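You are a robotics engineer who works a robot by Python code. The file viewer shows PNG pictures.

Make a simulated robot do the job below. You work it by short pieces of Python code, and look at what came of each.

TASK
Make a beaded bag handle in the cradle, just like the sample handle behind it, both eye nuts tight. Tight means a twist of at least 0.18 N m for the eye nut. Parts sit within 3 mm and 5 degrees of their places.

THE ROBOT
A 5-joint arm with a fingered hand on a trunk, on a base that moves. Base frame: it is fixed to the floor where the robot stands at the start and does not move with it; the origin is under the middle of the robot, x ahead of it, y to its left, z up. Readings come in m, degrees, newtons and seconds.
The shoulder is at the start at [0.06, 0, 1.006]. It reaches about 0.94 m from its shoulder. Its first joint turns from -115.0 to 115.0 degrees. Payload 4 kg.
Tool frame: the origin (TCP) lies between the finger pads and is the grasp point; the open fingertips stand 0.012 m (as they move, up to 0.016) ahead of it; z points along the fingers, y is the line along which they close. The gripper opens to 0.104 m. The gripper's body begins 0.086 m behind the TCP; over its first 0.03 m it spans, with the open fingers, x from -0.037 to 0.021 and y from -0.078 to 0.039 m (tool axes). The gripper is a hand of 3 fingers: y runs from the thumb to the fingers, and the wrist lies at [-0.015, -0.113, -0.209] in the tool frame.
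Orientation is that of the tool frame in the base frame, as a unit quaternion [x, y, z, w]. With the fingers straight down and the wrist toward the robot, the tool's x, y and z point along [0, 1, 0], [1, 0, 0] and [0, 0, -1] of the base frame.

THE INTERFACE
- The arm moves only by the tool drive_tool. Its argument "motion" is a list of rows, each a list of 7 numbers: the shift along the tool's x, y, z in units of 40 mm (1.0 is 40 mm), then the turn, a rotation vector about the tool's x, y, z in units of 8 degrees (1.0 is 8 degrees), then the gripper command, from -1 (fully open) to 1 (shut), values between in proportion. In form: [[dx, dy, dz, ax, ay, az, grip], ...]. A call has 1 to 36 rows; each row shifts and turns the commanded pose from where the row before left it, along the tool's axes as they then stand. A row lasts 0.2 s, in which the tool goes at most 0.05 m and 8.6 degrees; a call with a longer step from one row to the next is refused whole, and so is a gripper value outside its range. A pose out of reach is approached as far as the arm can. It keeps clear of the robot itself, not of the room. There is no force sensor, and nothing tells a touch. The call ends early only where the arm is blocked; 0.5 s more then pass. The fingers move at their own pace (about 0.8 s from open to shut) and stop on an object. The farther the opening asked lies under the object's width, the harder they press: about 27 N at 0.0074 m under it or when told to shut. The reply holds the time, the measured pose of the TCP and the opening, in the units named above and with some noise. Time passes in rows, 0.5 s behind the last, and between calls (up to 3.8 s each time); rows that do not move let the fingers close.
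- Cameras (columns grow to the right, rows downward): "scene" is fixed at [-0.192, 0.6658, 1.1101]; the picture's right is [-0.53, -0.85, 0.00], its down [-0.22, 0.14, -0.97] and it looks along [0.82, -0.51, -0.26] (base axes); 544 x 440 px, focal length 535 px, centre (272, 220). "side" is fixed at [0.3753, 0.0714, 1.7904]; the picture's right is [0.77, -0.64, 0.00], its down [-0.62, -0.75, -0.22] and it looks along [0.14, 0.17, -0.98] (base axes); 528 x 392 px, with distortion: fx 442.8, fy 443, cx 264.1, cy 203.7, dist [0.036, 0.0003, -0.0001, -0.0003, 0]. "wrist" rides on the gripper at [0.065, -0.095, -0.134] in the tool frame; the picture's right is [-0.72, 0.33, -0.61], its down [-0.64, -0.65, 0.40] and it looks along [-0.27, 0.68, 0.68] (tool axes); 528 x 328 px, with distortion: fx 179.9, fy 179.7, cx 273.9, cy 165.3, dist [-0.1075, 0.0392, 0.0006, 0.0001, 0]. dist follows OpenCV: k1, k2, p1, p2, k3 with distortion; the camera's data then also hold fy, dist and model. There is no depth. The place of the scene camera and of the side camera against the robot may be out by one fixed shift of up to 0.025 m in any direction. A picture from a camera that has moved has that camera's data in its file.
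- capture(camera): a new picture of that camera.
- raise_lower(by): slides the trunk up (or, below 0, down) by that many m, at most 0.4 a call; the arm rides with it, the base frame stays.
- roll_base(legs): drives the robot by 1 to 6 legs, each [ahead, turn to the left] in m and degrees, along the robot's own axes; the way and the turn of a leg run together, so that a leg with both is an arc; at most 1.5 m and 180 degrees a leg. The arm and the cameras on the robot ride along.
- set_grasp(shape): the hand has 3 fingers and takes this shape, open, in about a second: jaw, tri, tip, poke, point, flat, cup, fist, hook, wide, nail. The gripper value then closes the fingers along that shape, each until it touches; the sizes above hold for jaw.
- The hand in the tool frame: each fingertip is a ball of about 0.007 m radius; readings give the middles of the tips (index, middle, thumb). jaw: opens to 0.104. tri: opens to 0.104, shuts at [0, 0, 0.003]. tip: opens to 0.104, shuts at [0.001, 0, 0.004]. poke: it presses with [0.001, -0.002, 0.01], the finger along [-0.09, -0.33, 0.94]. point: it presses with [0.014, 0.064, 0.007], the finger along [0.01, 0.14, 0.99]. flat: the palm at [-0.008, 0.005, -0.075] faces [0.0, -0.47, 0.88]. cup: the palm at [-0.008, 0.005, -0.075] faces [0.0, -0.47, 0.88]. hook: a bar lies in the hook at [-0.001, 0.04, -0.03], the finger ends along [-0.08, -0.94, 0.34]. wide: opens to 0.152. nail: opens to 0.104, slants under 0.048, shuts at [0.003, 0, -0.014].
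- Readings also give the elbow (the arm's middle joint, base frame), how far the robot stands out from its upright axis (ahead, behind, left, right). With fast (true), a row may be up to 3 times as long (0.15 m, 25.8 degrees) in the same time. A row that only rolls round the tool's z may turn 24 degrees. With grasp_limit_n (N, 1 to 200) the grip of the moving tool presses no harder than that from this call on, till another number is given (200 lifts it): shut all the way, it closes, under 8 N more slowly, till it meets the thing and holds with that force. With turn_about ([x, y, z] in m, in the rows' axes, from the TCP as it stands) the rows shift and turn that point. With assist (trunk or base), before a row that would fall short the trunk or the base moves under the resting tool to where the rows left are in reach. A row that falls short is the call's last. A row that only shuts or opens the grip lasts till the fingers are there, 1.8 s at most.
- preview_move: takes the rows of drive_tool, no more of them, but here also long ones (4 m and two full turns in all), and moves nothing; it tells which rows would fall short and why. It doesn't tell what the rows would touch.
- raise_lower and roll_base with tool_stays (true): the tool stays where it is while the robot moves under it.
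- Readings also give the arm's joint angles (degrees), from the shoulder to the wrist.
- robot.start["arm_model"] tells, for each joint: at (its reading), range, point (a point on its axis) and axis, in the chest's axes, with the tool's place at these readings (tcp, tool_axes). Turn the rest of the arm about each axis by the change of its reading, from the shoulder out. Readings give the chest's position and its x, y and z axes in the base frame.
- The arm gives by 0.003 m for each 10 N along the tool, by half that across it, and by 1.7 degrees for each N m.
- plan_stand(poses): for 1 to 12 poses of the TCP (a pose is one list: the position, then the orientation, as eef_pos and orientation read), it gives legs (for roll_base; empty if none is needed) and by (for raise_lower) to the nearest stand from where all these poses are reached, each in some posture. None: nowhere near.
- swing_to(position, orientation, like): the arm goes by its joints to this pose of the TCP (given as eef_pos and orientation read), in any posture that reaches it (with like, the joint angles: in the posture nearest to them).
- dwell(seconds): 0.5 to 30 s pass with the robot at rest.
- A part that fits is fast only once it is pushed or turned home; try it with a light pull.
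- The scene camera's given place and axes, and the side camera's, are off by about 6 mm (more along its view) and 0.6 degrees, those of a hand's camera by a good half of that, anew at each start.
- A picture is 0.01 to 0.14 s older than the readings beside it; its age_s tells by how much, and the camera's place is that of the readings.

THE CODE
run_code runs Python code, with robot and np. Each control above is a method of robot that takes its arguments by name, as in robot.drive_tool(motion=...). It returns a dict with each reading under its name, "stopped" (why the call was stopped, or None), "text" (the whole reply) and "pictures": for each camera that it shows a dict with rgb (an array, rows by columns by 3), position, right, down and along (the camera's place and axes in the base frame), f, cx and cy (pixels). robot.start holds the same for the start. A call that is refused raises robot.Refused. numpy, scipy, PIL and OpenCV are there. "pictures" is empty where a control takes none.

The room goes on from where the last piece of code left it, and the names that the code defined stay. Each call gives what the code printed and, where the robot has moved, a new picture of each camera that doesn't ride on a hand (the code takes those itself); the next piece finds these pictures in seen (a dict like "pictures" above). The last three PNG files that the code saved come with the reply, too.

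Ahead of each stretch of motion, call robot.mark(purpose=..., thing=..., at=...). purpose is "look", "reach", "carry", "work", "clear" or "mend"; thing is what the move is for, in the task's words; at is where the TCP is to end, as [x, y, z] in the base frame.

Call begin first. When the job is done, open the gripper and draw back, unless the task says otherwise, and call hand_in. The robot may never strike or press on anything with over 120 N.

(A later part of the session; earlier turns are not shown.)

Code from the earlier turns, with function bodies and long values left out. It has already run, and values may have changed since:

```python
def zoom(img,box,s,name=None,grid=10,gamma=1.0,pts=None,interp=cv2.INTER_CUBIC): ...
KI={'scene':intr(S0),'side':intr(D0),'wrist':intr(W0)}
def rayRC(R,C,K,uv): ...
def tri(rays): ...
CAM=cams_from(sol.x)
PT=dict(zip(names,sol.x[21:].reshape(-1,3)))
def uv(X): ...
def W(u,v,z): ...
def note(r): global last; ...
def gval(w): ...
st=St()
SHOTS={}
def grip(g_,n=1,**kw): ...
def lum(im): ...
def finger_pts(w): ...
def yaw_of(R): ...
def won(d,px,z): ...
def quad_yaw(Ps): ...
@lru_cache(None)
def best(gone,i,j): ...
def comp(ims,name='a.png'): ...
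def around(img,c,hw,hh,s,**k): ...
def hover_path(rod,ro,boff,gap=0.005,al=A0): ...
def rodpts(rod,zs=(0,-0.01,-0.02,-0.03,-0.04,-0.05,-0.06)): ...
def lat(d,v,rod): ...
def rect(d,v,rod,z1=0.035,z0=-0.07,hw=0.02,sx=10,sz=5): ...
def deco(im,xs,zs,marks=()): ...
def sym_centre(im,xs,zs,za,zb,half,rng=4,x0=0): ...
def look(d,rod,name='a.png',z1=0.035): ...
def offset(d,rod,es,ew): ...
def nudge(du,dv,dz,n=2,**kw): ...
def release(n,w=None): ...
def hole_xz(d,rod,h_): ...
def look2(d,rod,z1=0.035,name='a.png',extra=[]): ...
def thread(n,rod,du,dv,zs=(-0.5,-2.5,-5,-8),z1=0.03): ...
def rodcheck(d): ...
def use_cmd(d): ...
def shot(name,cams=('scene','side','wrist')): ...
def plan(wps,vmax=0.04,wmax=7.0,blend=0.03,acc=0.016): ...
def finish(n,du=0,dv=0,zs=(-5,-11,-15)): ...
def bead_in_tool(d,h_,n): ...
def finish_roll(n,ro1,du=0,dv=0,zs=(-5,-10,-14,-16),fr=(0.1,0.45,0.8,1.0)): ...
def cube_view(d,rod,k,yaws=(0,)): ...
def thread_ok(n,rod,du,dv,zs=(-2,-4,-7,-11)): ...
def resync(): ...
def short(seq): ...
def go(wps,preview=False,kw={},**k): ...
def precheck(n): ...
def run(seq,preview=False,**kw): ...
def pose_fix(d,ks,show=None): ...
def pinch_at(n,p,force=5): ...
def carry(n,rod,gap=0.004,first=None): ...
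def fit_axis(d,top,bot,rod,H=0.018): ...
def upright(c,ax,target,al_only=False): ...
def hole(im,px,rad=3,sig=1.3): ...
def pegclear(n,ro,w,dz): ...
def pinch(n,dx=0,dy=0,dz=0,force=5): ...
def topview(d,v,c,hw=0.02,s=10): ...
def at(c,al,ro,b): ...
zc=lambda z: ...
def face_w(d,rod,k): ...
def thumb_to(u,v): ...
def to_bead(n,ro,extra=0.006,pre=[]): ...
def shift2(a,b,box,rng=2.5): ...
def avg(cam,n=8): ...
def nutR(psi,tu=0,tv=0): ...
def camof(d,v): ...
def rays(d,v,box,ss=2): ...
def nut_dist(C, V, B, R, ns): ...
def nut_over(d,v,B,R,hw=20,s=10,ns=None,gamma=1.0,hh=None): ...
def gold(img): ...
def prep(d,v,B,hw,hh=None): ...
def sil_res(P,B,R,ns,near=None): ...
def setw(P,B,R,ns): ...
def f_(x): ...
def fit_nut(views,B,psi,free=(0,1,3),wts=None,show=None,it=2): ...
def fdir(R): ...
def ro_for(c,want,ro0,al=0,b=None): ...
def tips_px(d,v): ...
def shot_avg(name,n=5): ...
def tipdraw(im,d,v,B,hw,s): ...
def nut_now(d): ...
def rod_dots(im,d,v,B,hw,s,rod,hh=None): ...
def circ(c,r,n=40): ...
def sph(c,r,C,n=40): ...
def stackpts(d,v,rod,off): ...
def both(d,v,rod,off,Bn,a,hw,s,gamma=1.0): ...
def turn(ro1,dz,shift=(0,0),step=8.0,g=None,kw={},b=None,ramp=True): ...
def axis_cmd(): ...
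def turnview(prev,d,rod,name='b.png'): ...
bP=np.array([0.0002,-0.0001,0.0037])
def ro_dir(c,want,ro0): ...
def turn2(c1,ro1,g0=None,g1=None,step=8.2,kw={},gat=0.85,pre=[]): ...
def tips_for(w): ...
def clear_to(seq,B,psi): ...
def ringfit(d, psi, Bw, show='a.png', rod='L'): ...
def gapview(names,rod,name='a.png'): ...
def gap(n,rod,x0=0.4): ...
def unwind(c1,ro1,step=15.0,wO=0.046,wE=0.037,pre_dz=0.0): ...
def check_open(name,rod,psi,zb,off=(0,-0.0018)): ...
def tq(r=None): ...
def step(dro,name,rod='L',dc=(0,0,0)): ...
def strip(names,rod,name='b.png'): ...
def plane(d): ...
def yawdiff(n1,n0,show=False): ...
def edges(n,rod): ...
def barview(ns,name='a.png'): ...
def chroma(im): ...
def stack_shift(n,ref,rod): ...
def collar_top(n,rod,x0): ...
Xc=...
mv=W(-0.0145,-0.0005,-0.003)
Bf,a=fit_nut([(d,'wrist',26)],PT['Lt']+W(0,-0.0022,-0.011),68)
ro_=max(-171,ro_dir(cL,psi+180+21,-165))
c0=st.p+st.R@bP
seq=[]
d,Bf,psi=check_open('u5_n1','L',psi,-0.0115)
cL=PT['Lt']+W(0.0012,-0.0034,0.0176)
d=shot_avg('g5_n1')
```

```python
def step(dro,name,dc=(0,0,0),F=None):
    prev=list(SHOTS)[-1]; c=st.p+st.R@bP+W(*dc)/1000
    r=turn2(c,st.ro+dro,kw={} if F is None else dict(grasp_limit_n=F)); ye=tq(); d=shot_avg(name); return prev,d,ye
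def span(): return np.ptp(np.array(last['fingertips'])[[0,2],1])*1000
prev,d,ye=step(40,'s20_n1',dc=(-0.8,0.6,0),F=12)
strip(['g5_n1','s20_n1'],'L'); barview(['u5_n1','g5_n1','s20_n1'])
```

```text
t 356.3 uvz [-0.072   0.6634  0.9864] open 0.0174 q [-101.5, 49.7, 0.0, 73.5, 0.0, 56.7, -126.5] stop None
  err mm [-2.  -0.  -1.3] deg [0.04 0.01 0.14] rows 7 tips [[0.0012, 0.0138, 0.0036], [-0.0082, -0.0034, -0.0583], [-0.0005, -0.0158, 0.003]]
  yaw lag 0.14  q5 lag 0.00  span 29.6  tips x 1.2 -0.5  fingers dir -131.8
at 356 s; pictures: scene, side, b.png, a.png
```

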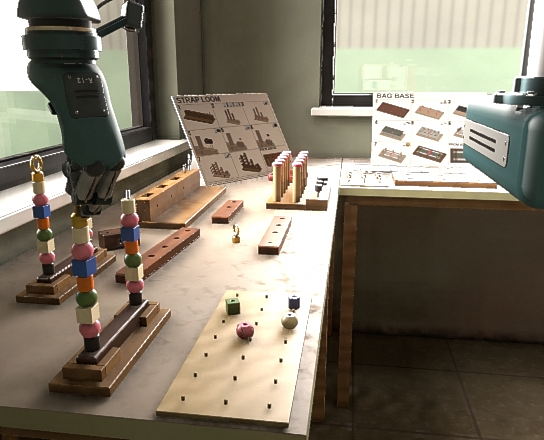

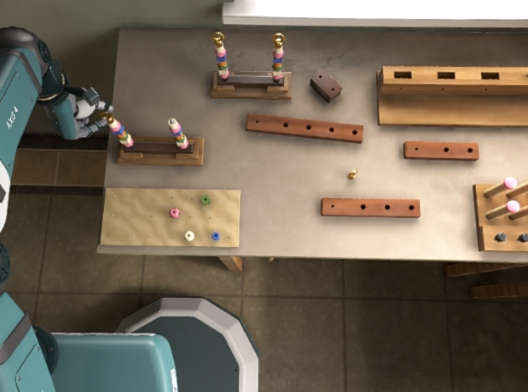

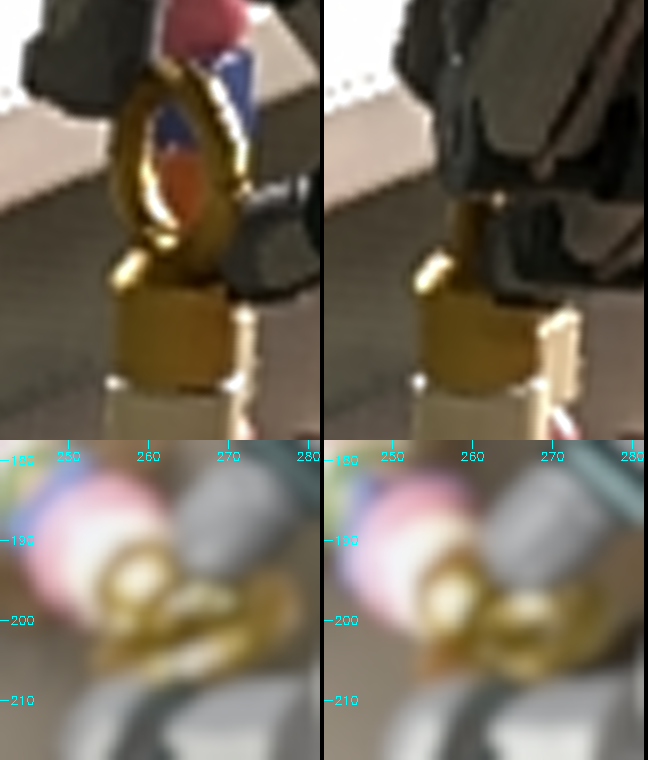

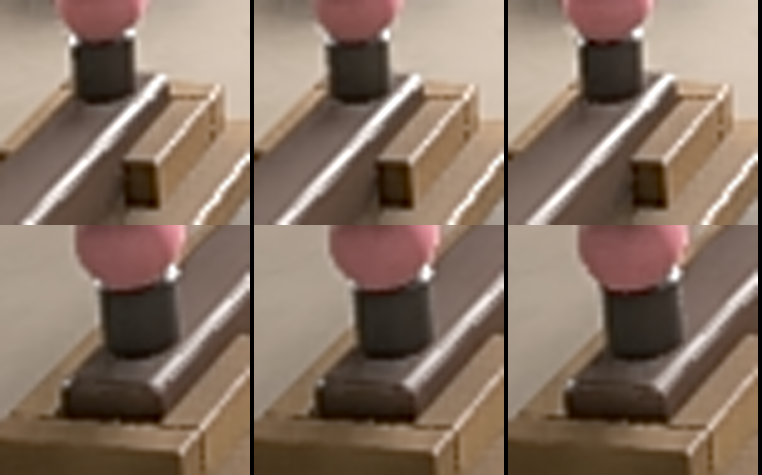

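```python
prev,d,ye=step(30,'s21_n1',dc=(0.5,0,0))
strip(['g5_n1','s20_n1','s21_n1'],'L'); barview(['u5_n1','s20_n1','s21_n1'])
```

```text
t 357.8 uvz [-0.071   0.6657  0.9858] open 0.0173 q [-101.4, 53.5, 0.0, 66.1, 0.0, 60.4, -96.7] stop None
  err mm [-1.   1.2 -1.9] deg [-0.08 -0.02  0.29] rows 6 tips [[0.0012, 0.0138, 0.0036], [-0.0082, -0.0034, -0.0583], [0.0009, -0.0168, 0.0037]]
  yaw lag 0.29  q5 lag 0.20  span 30.6  tips x 1.2 0.9  fingers dir -161.9
at 358 s; pictures: scene, side, b.png, a.png
```

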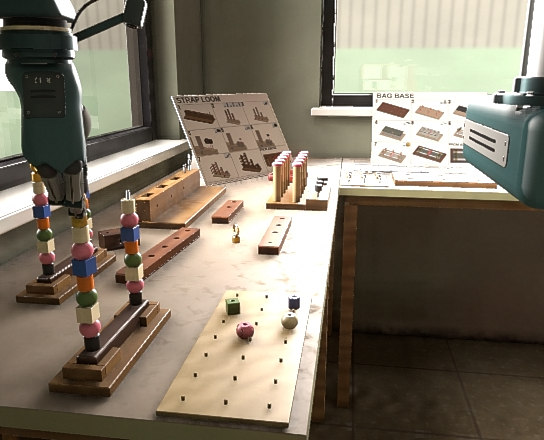

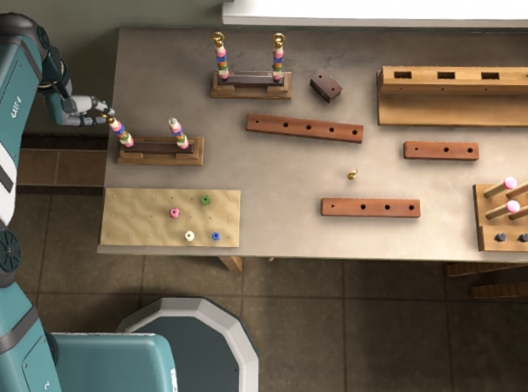

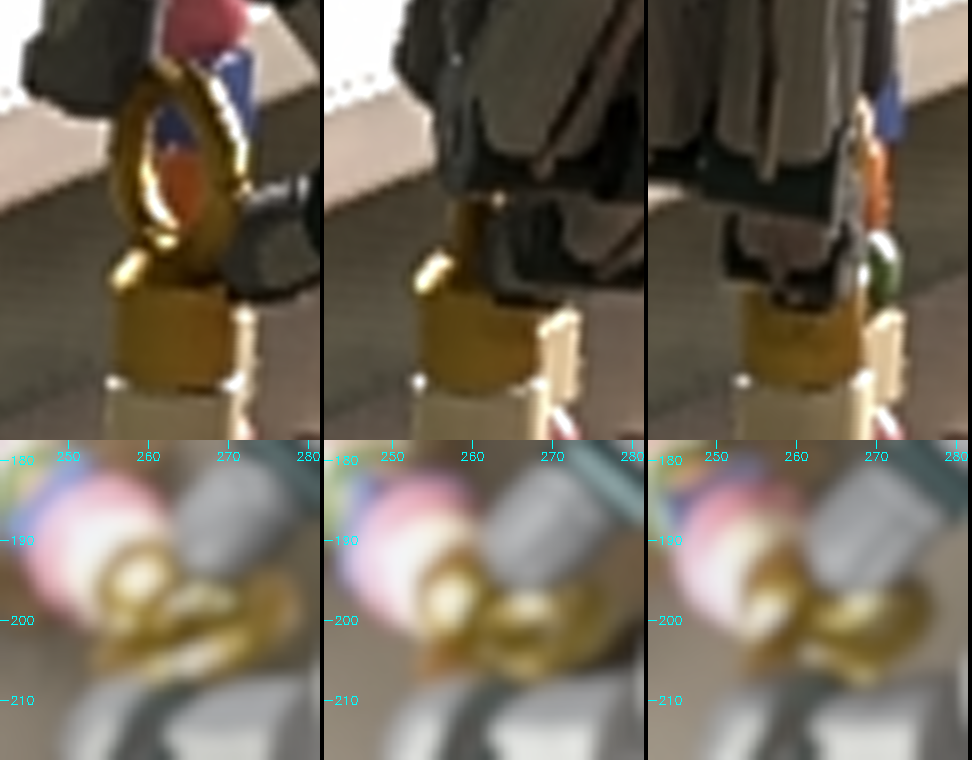

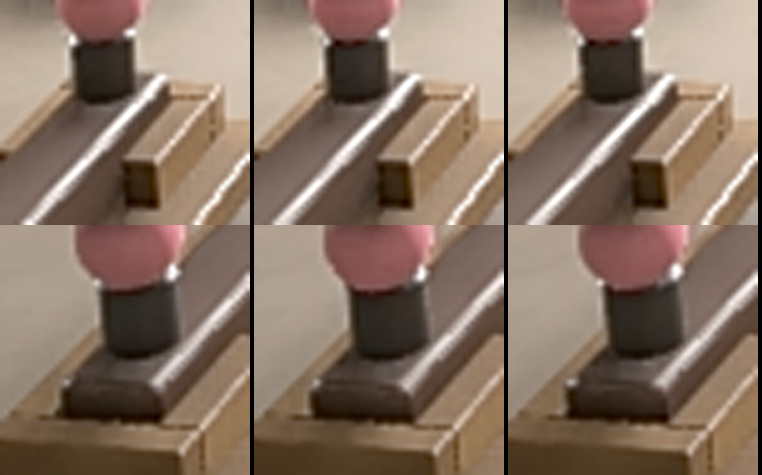

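```python
prev,d,ye=step(22,'s22_n1',dc=(0.2,0,0))
strip(['s20_n1','s21_n1','s22_n1'],'L'); barview(['u5_n1','s21_n1','s22_n1'])
```

```text
t 359.2 uvz [-0.0725  0.6663  0.9865] open 0.0173 q [-100.7, 56.6, 0.0, 60.3, 0.0, 63.2, -74.2] stop None
  err mm [-2.7  0.9 -1.2] deg [ 0.02  0.08 -0.18] rows 5 tips [[0.0012, 0.0138, 0.0036], [-0.0082, -0.0034, -0.0583], [0.0009, -0.0168, 0.0037]]
  yaw lag -0.18  q5 lag -0.30  span 30.6  tips x 1.2 0.9  fingers dir 175.5
at 359 s; pictures: scene, side, b.png, a.png
```

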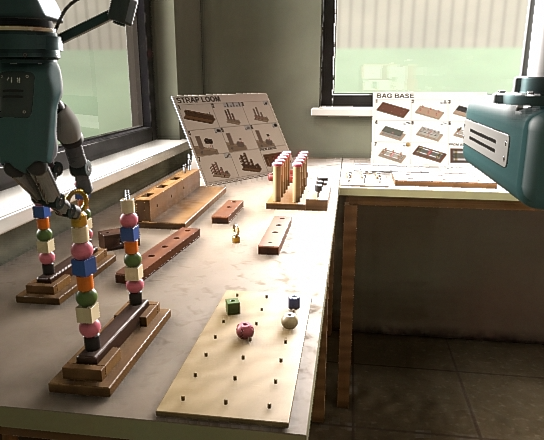

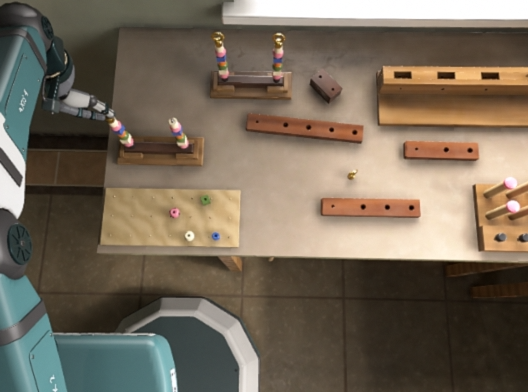

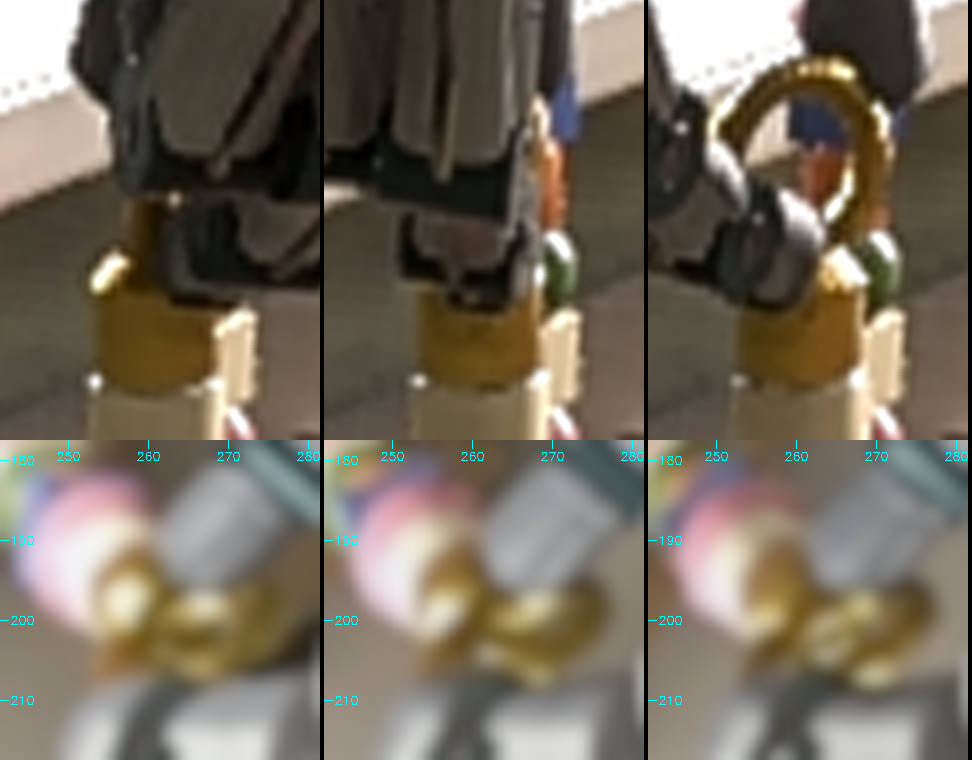

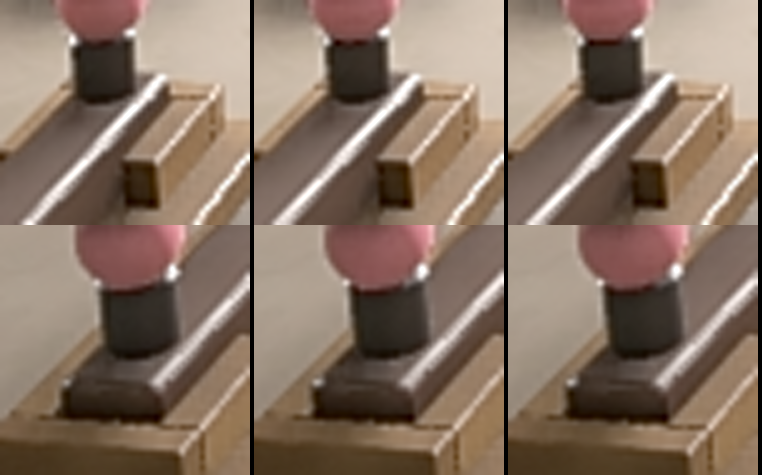

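```python
prev,d,ye=step(30,'s23_n1',dc=(0.9,0,0))
strip(['s21_n1','s22_n1','s23_n1'],'L'); barview(['u5_n1','s22_n1','s23_n1'])
def adv(n,rod='L',ref='t3_n1'):
    dz,dx=stack_shift(n,ref,rod); zt,q=collar_top(n,rod,0.3+dx); print(n,'stack dz %.2f dx %.2f  top %.2f q %.1f  rel %.2f'%(dz,dx,zt,q,zt-dz))
for n in('u4_n1','u5_n1','g5_n1','s20_n1','s23_n1'): adv(n)
```

```text
t 360.7 uvz [-0.0721  0.6681  0.9869] open 0.0174 q [-99.1, 59.4, 0.0, 54.8, 0.0, 65.6, -44.3] stop None
  err mm [-3.7  1.6 -0.8] deg [ 0.29 -0.04  0.02] rows 6 tips [[0.0012, 0.0138, 0.0036], [-0.0082, -0.0034, -0.0583], [0.0009, -0.0168, 0.0037]]
  yaw lag 0.02  q5 lag -0.20  span 30.6  tips x 1.2 0.9  fingers dir 143.8
u4_n1 stack dz 0.35 dx -0.51  top -0.84 q 2.9  rel -1.18
u5_n1 stack dz 0.26 dx 0.21  top -0.87 q 3.3  rel -1.14
g5_n1 stack dz -0.01 dx 1.11  top -1.04 q 3.5  rel -1.03
s20_n1 stack dz -0.11 dx -1.29  top -1.47 q 3.7  rel -1.36
s23_n1 stack dz 1.26 dx -1.29  top -0.36 q 1.3  rel -1.63
at 361 s; pictures: scene, side, b.png, a.png
```

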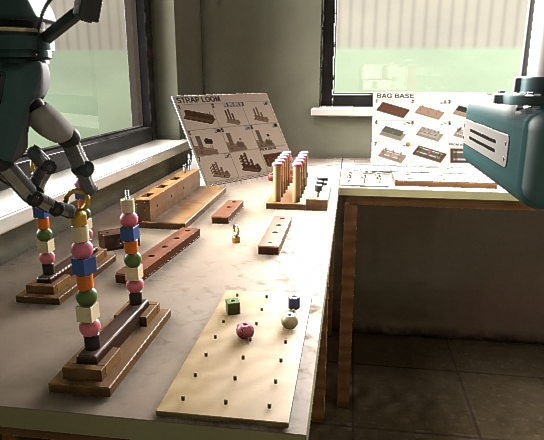

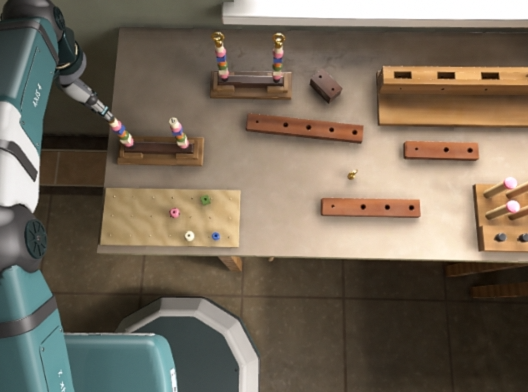

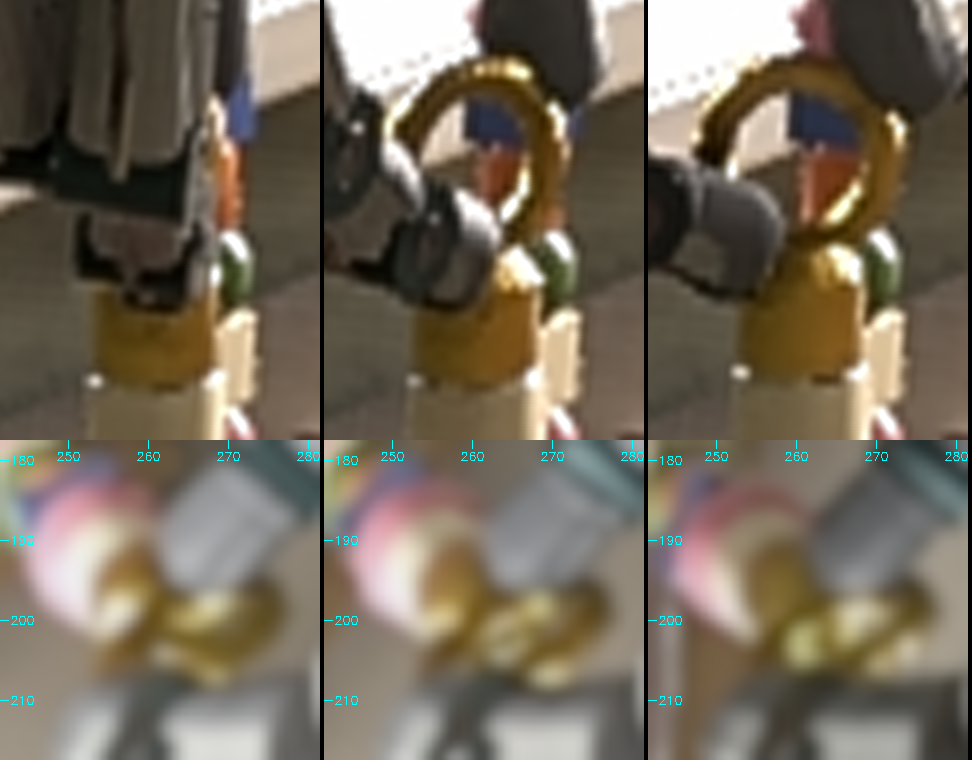

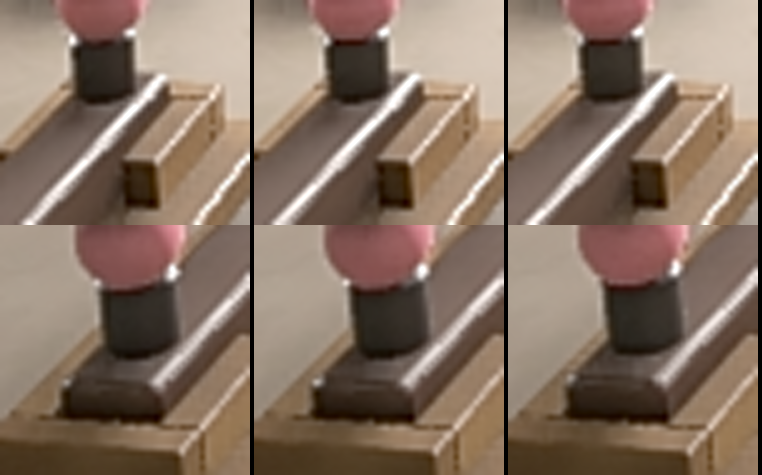

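```python
prev,d,ye=step(30,'s24_n1',dc=(0.3,0,-0.8))
strip(['s22_n1','s23_n1','s24_n1'],'L'); barview(['u5_n1','s23_n1','s24_n1']); adv('s24_n1')
```

```text
t 362.1 uvz [-0.0695  0.6685  0.9879] open 0.0176 q [-97.1, 60.0, 0.0, 53.6, 0.0, 66.2, -14.5] stop None
  err mm [-2.5  1.3  1. ] deg [ 0.29 -0.02 -0.04] rows 6 tips [[0.002, 0.0136, 0.0035], [-0.0082, -0.0034, -0.0583], [0.0017, -0.0163, 0.003]]
  yaw lag -0.04  q5 lag 0.00  span 29.9  tips x 2.0 1.7  fingers dir 111.8
s24_n1 stack dz 1.96 dx -0.08  top 0.63 q 2.1  rel -1.33
at 362 s; pictures: scene, side, b.png, a.png
```

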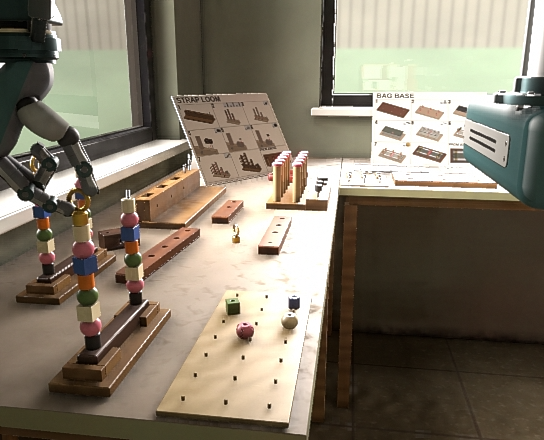

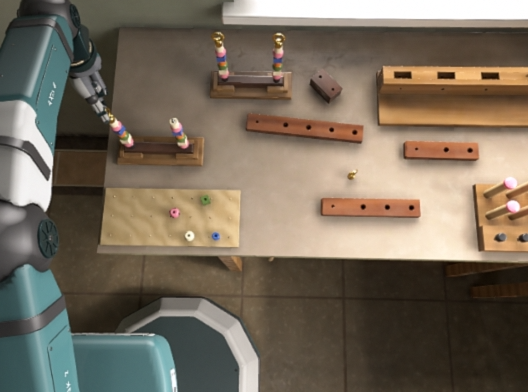

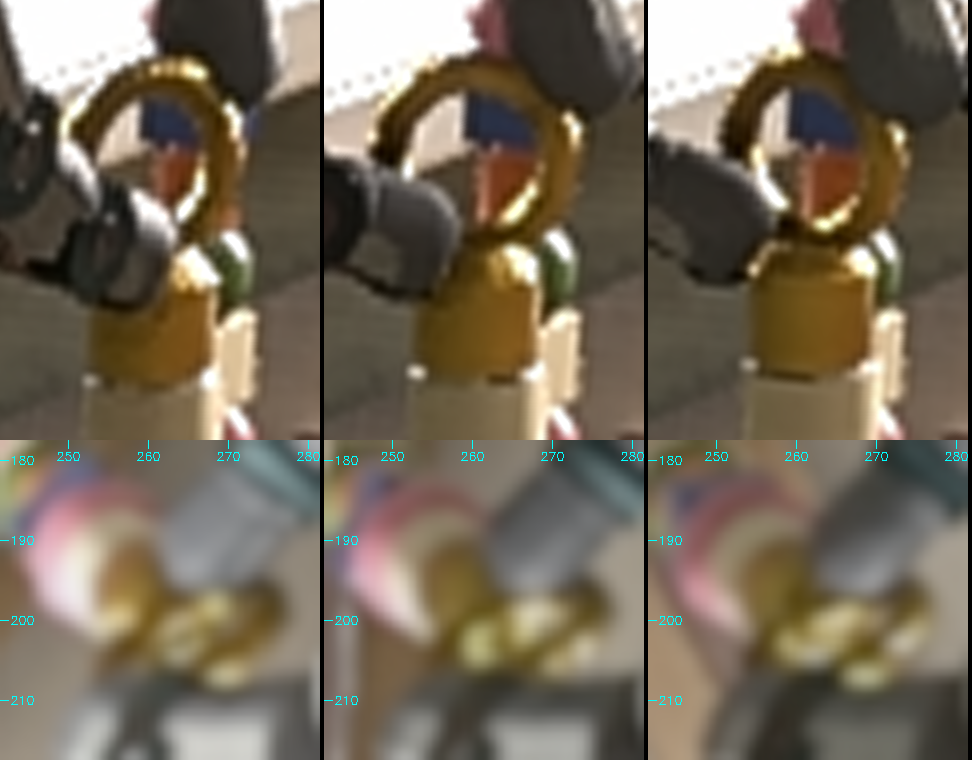

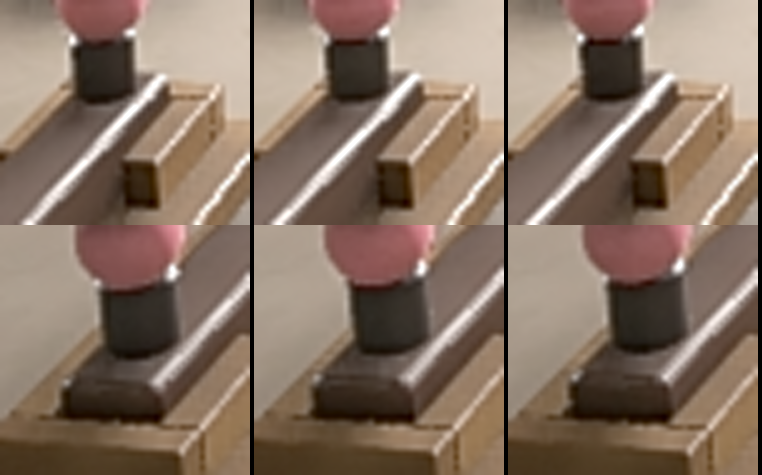

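```python
prev,d,ye=step(34,'s25_n1',dc=(-0.3,0,-1.2))
strip(['s23_n1','s24_n1','s25_n1'],'L'); barview(['u5_n1','s24_n1','s25_n1']); adv('s25_n1')
```

```text
t 363.5 uvz [-0.0685  0.6686  0.9858] open 0.0177 q [-95.1, 57.6, 0.0, 58.3, 0.0, 63.8, 19.4] stop None
  err mm [-2.6  1.4  0.1] deg [ 0.25 -0.08  0.16] rows 6 tips [[0.0014, 0.014, 0.0032], [-0.0082, -0.0034, -0.0583], [0.0017, -0.0163, 0.003]]
  yaw lag 0.16  q5 lag 0.10  span 30.3  tips x 1.4 1.7  fingers dir 75.8
s25_n1 stack dz 1.36 dx 0.62  top 0.23 q 5.9  rel -1.13
at 363 s; pictures: scene, side, b.png, a.png
```

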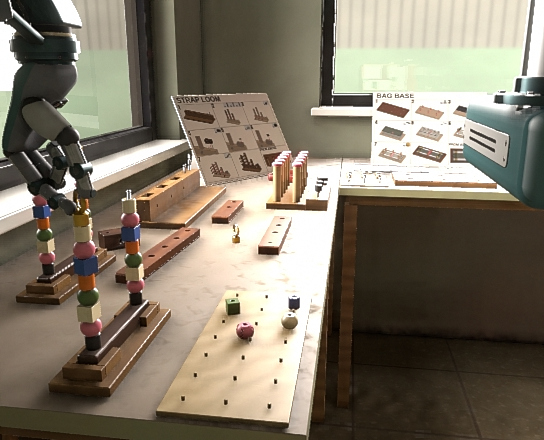

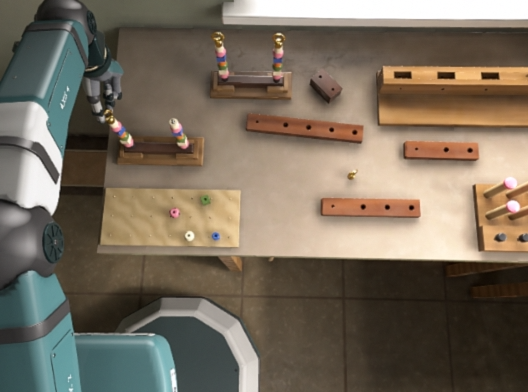

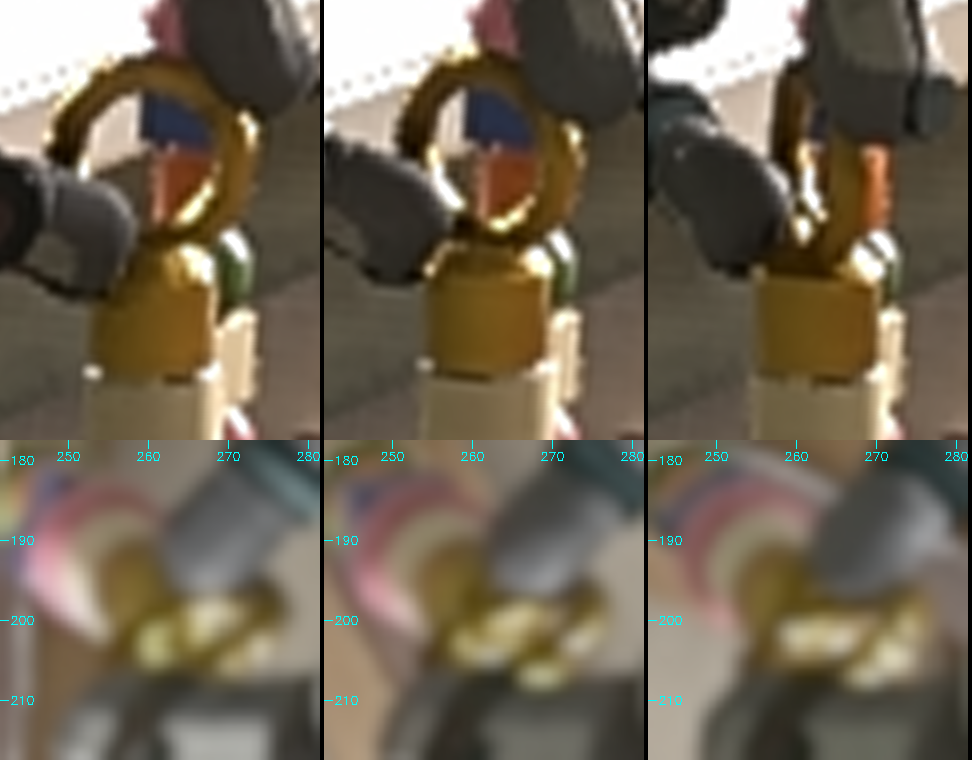

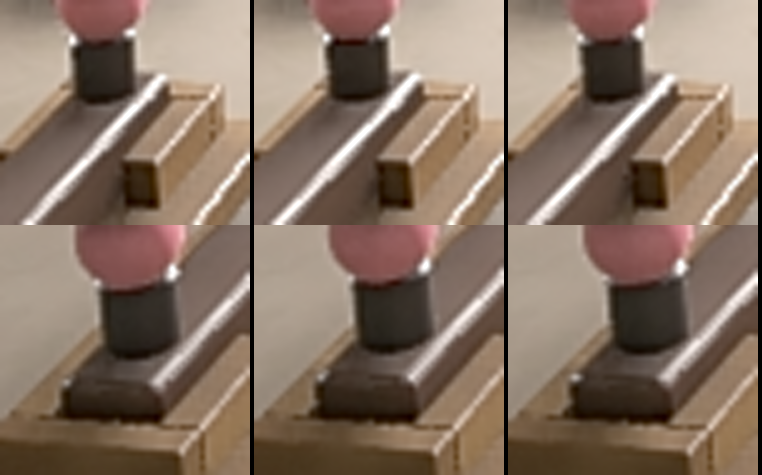

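```python
prev,d,ye=step(32,'s26_n1',dc=(-0.6,0,-0.8))
strip(['s24_n1','s25_n1','s26_n1'],'L'); barview(['u5_n1','s25_n1','s26_n1']); adv('s26_n1')
```

```text
t 364.9 uvz [-0.0673  0.6684  0.9838] open 0.0171 q [-94.1, 53.9, 0.0, 65.7, 0.0, 60.2, 51.4] stop None
  err mm [-1.9  1.9 -1.1] deg [ 0.06 -0.02  0.15] rows 6 tips [[0.0005, 0.0128, 0.0026], [-0.0082, -0.0034, -0.0583], [-0.0008, -0.0178, 0.0027]]
  yaw lag 0.15  q5 lag 0.10  span 30.6  tips x 0.5 -0.8  fingers dir 42.8
s26_n1 stack dz 0.46 dx 1.94  top -0.94 q 4.6  rel -1.39
at 365 s; pictures: scene, side, b.png, a.png
```

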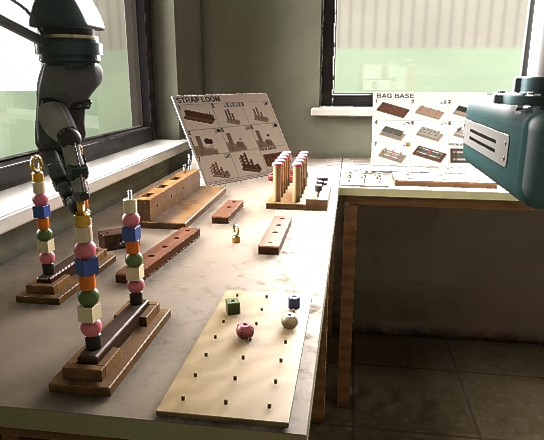

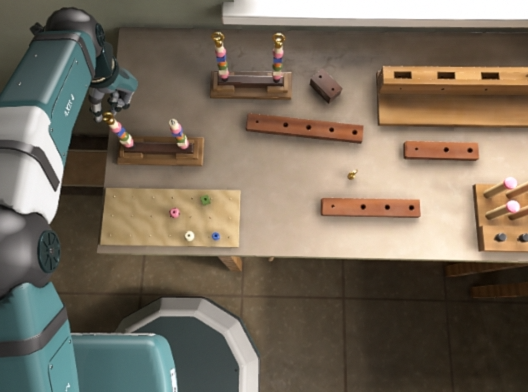

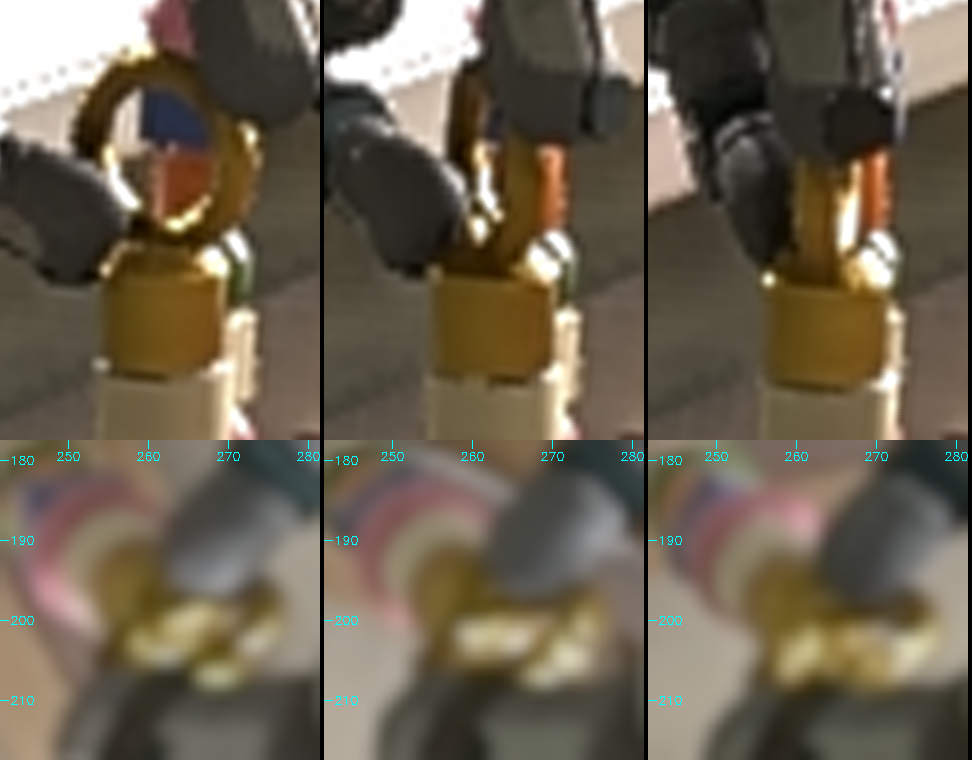

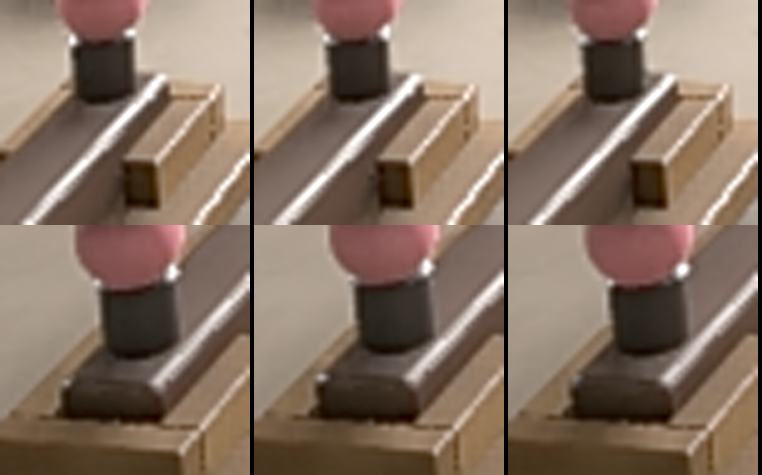

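```python
prev,d,ye=step(32,'s27_n1',dc=(-1.5,0.6,0))
strip(['s25_n1','s26_n1','s27_n1'],'L'); barview(['u5_n1','s26_n1','s27_n1']); adv('s27_n1')
```

```text
t 366.3 uvz [-0.0665  0.666   0.9853] open 0.018 q [-94.1, 49.8, 0.0, 73.4, 0.0, 56.6, 83.4] stop None
  err mm [-0.1  0.1  0.4] deg [ 0.11 -0.01 -0.03] rows 6 tips [[-0.0001, 0.0124, 0.0026], [-0.0082, -0.0034, -0.0583], [0.0006, -0.0177, 0.0026]]
  yaw lag -0.03  q5 lag 0.10  span 30.1  tips x -0.1 0.6  fingers dir 10.9
s27_n1 stack dz -0.37 dx 2.69  top -1.88 q 1.7  rel -1.51
at 366 s; pictures: scene, side, b.png, a.png
```

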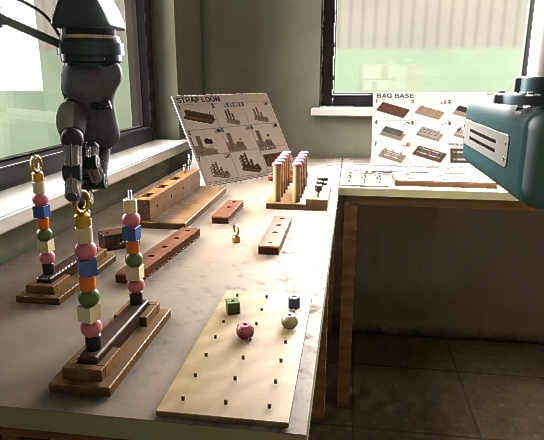

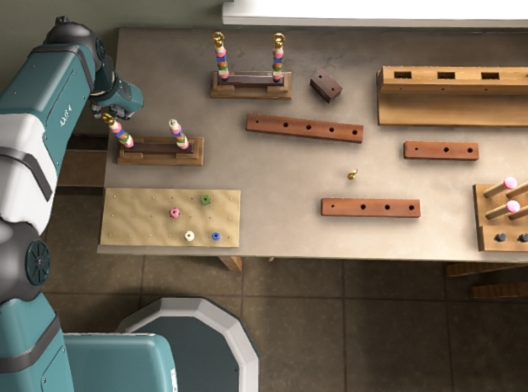

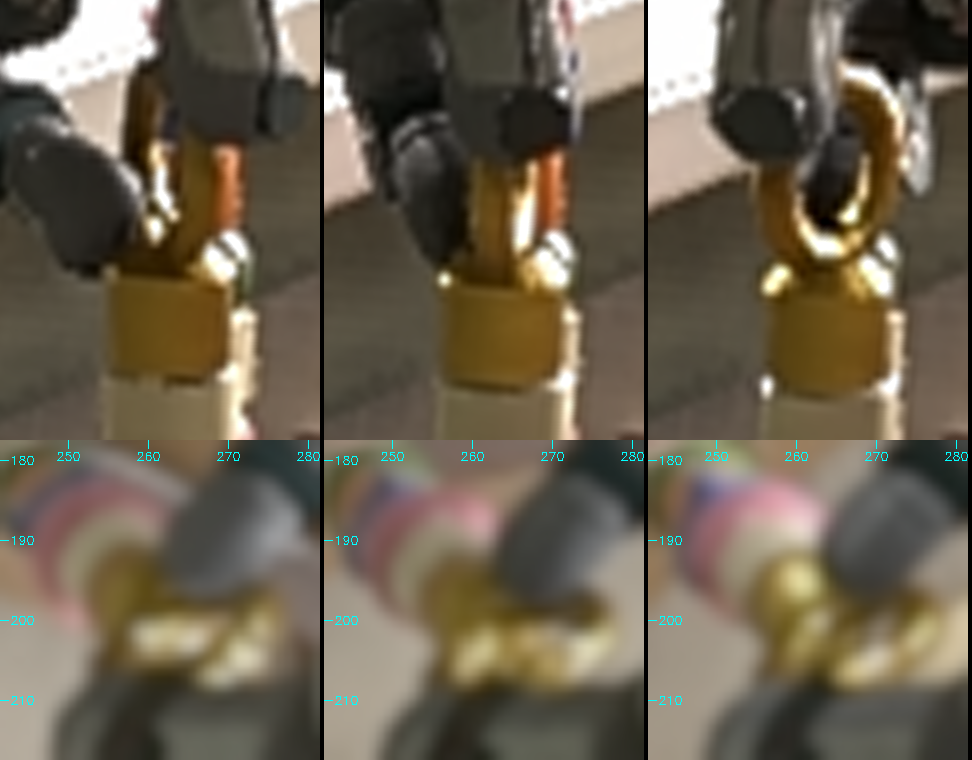

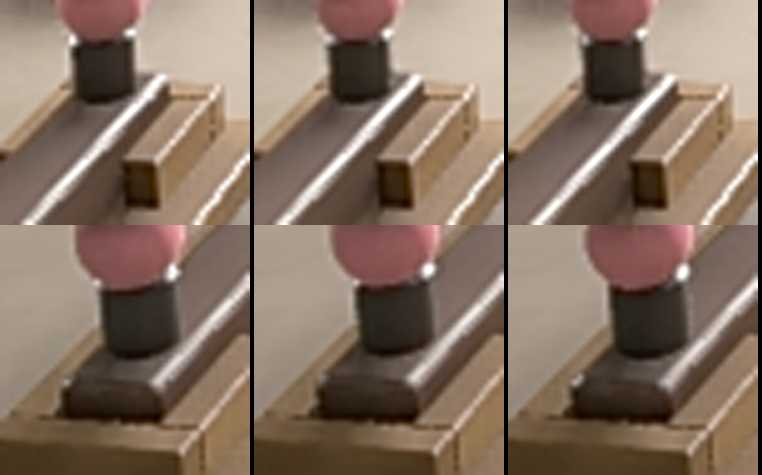

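```python
prev,d,ye=step(28,'s28_n1',dc=(-0.5,1.9,0.2))
strip(['s26_n1','s27_n1','s28_n1'],'L'); barview(['u5_n1','s27_n1','s28_n1']); adv('s28_n1')
```

```text
t 367.9 uvz [-0.0687  0.6675  0.9848] open 0.0 q [-95.1, 47.5, 0.0, 78.0, 0.0, 54.4, 111.8] stop None
  err mm [-1.6  0.9 -0.3] deg [ 0.19 -0.06 -0.28] rows 6 tips [[0.0022, 0.0038, 0.0042], [-0.0084, -0.0037, -0.0484], [0.0005, -0.006, 0.003]]
  yaw lag -0.28  q5 lag -0.30  span 9.8  tips x 2.2 0.5  fingers dir -16.2
s28_n1 stack dz -0.77 dx 5.30  top -2.35 q 3.3  rel -1.58
at 368 s; pictures: scene, side, b.png, a.png
```

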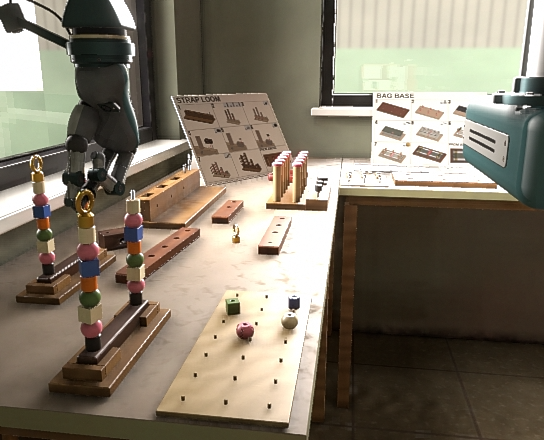

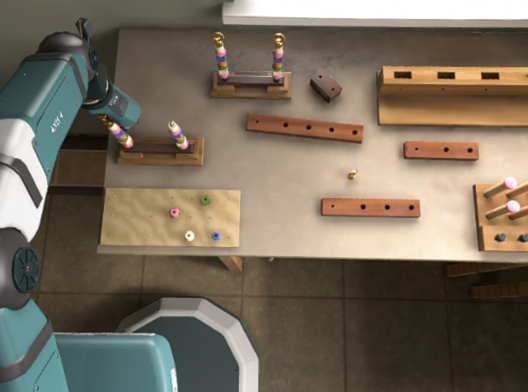

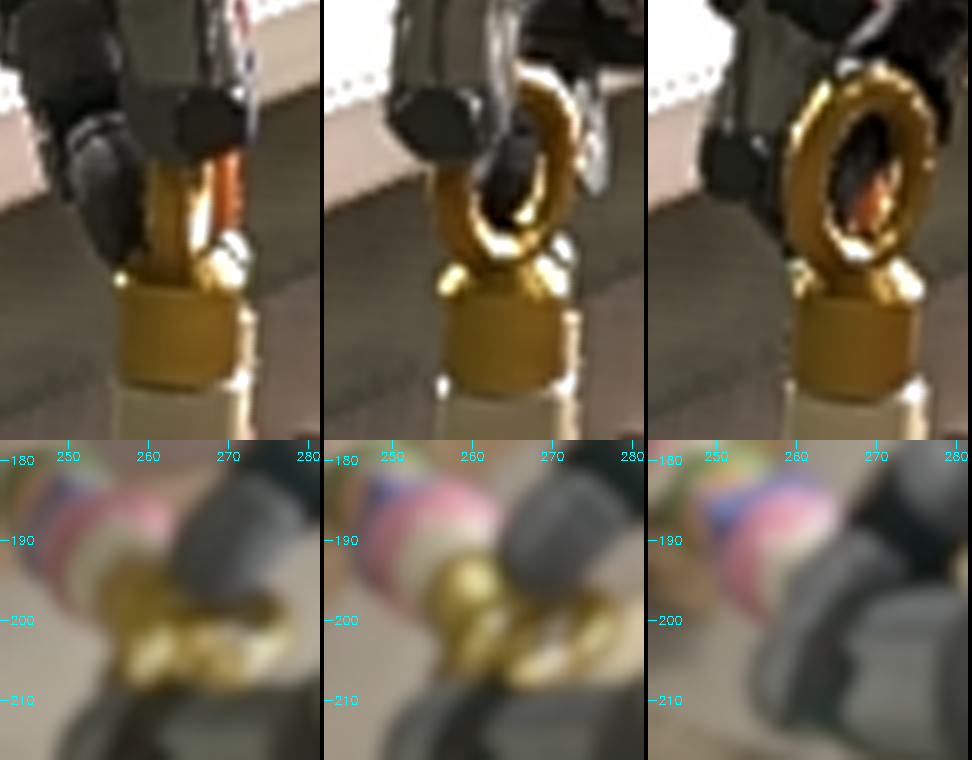

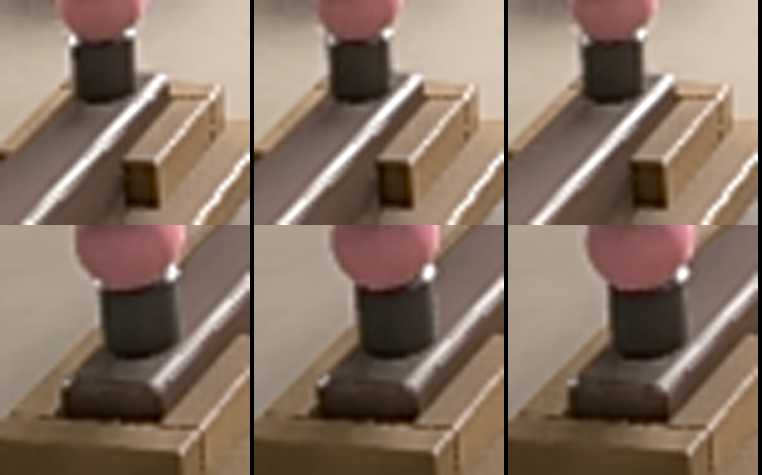

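```python
mv=W(0.0035,0.0075,0.0005)
robot.mark(purpose='mend',thing='core bar',at=list(map(float,st.p+mv)))
r=go([(st.p+mv,0,st.ro,st.g)],vmax=0.0025,acc=0.0015)
d=shot_avg('m2_n1'); d['side']=(d['side'].astype(np.float32)+6*avg('side',6))/7
comp([zoom(SHOTS[n]['scene'],(40,150,180,400),3,grid=20,gamma=0.7) for n in('u5_n1','s28_n1','m2_n1')],'a.png')
comp([zoom(SHOTS[n]['side'],(80,90,220,180),4,grid=20,gamma=0.8) for n in('u5_n1','m2_n1')]+[zoom(d['wrist'],(200,140,320,250),4,grid=20,gamma=0.8)],'b.png')
adv('m2_n1')
Bs=PT['Lt']+W(0,-0.0004,-0.0118)
comp([tipdraw(nut_over(d,'scene',Bs,nutR(ps),26,9,gamma=0.7),d,'scene',Bs,26,9) for ps in(-6,-13,-20)],'c.png')
```

```text
t 369.4 uvz [-0.0631  0.6756  0.9843] open 0.0 q [-94.7, 48.6, 0.0, 75.9, 0.0, 55.3, 111.3] stop None
  err mm [ 0.5  1.4 -1.3] deg [0.11 0.03 0.18] rows 6 tips [[0.008, 0.0032, 0.0037], [-0.0088, -0.0015, -0.0584], [-0.0005, -0.0031, 0.0023]]
m2_n1 stack dz -0.36 dx 1.21  top -1.97 q 2.8  rel -1.60
at 370 s; pictures: scene, side, a.png, b.png, c.png
```

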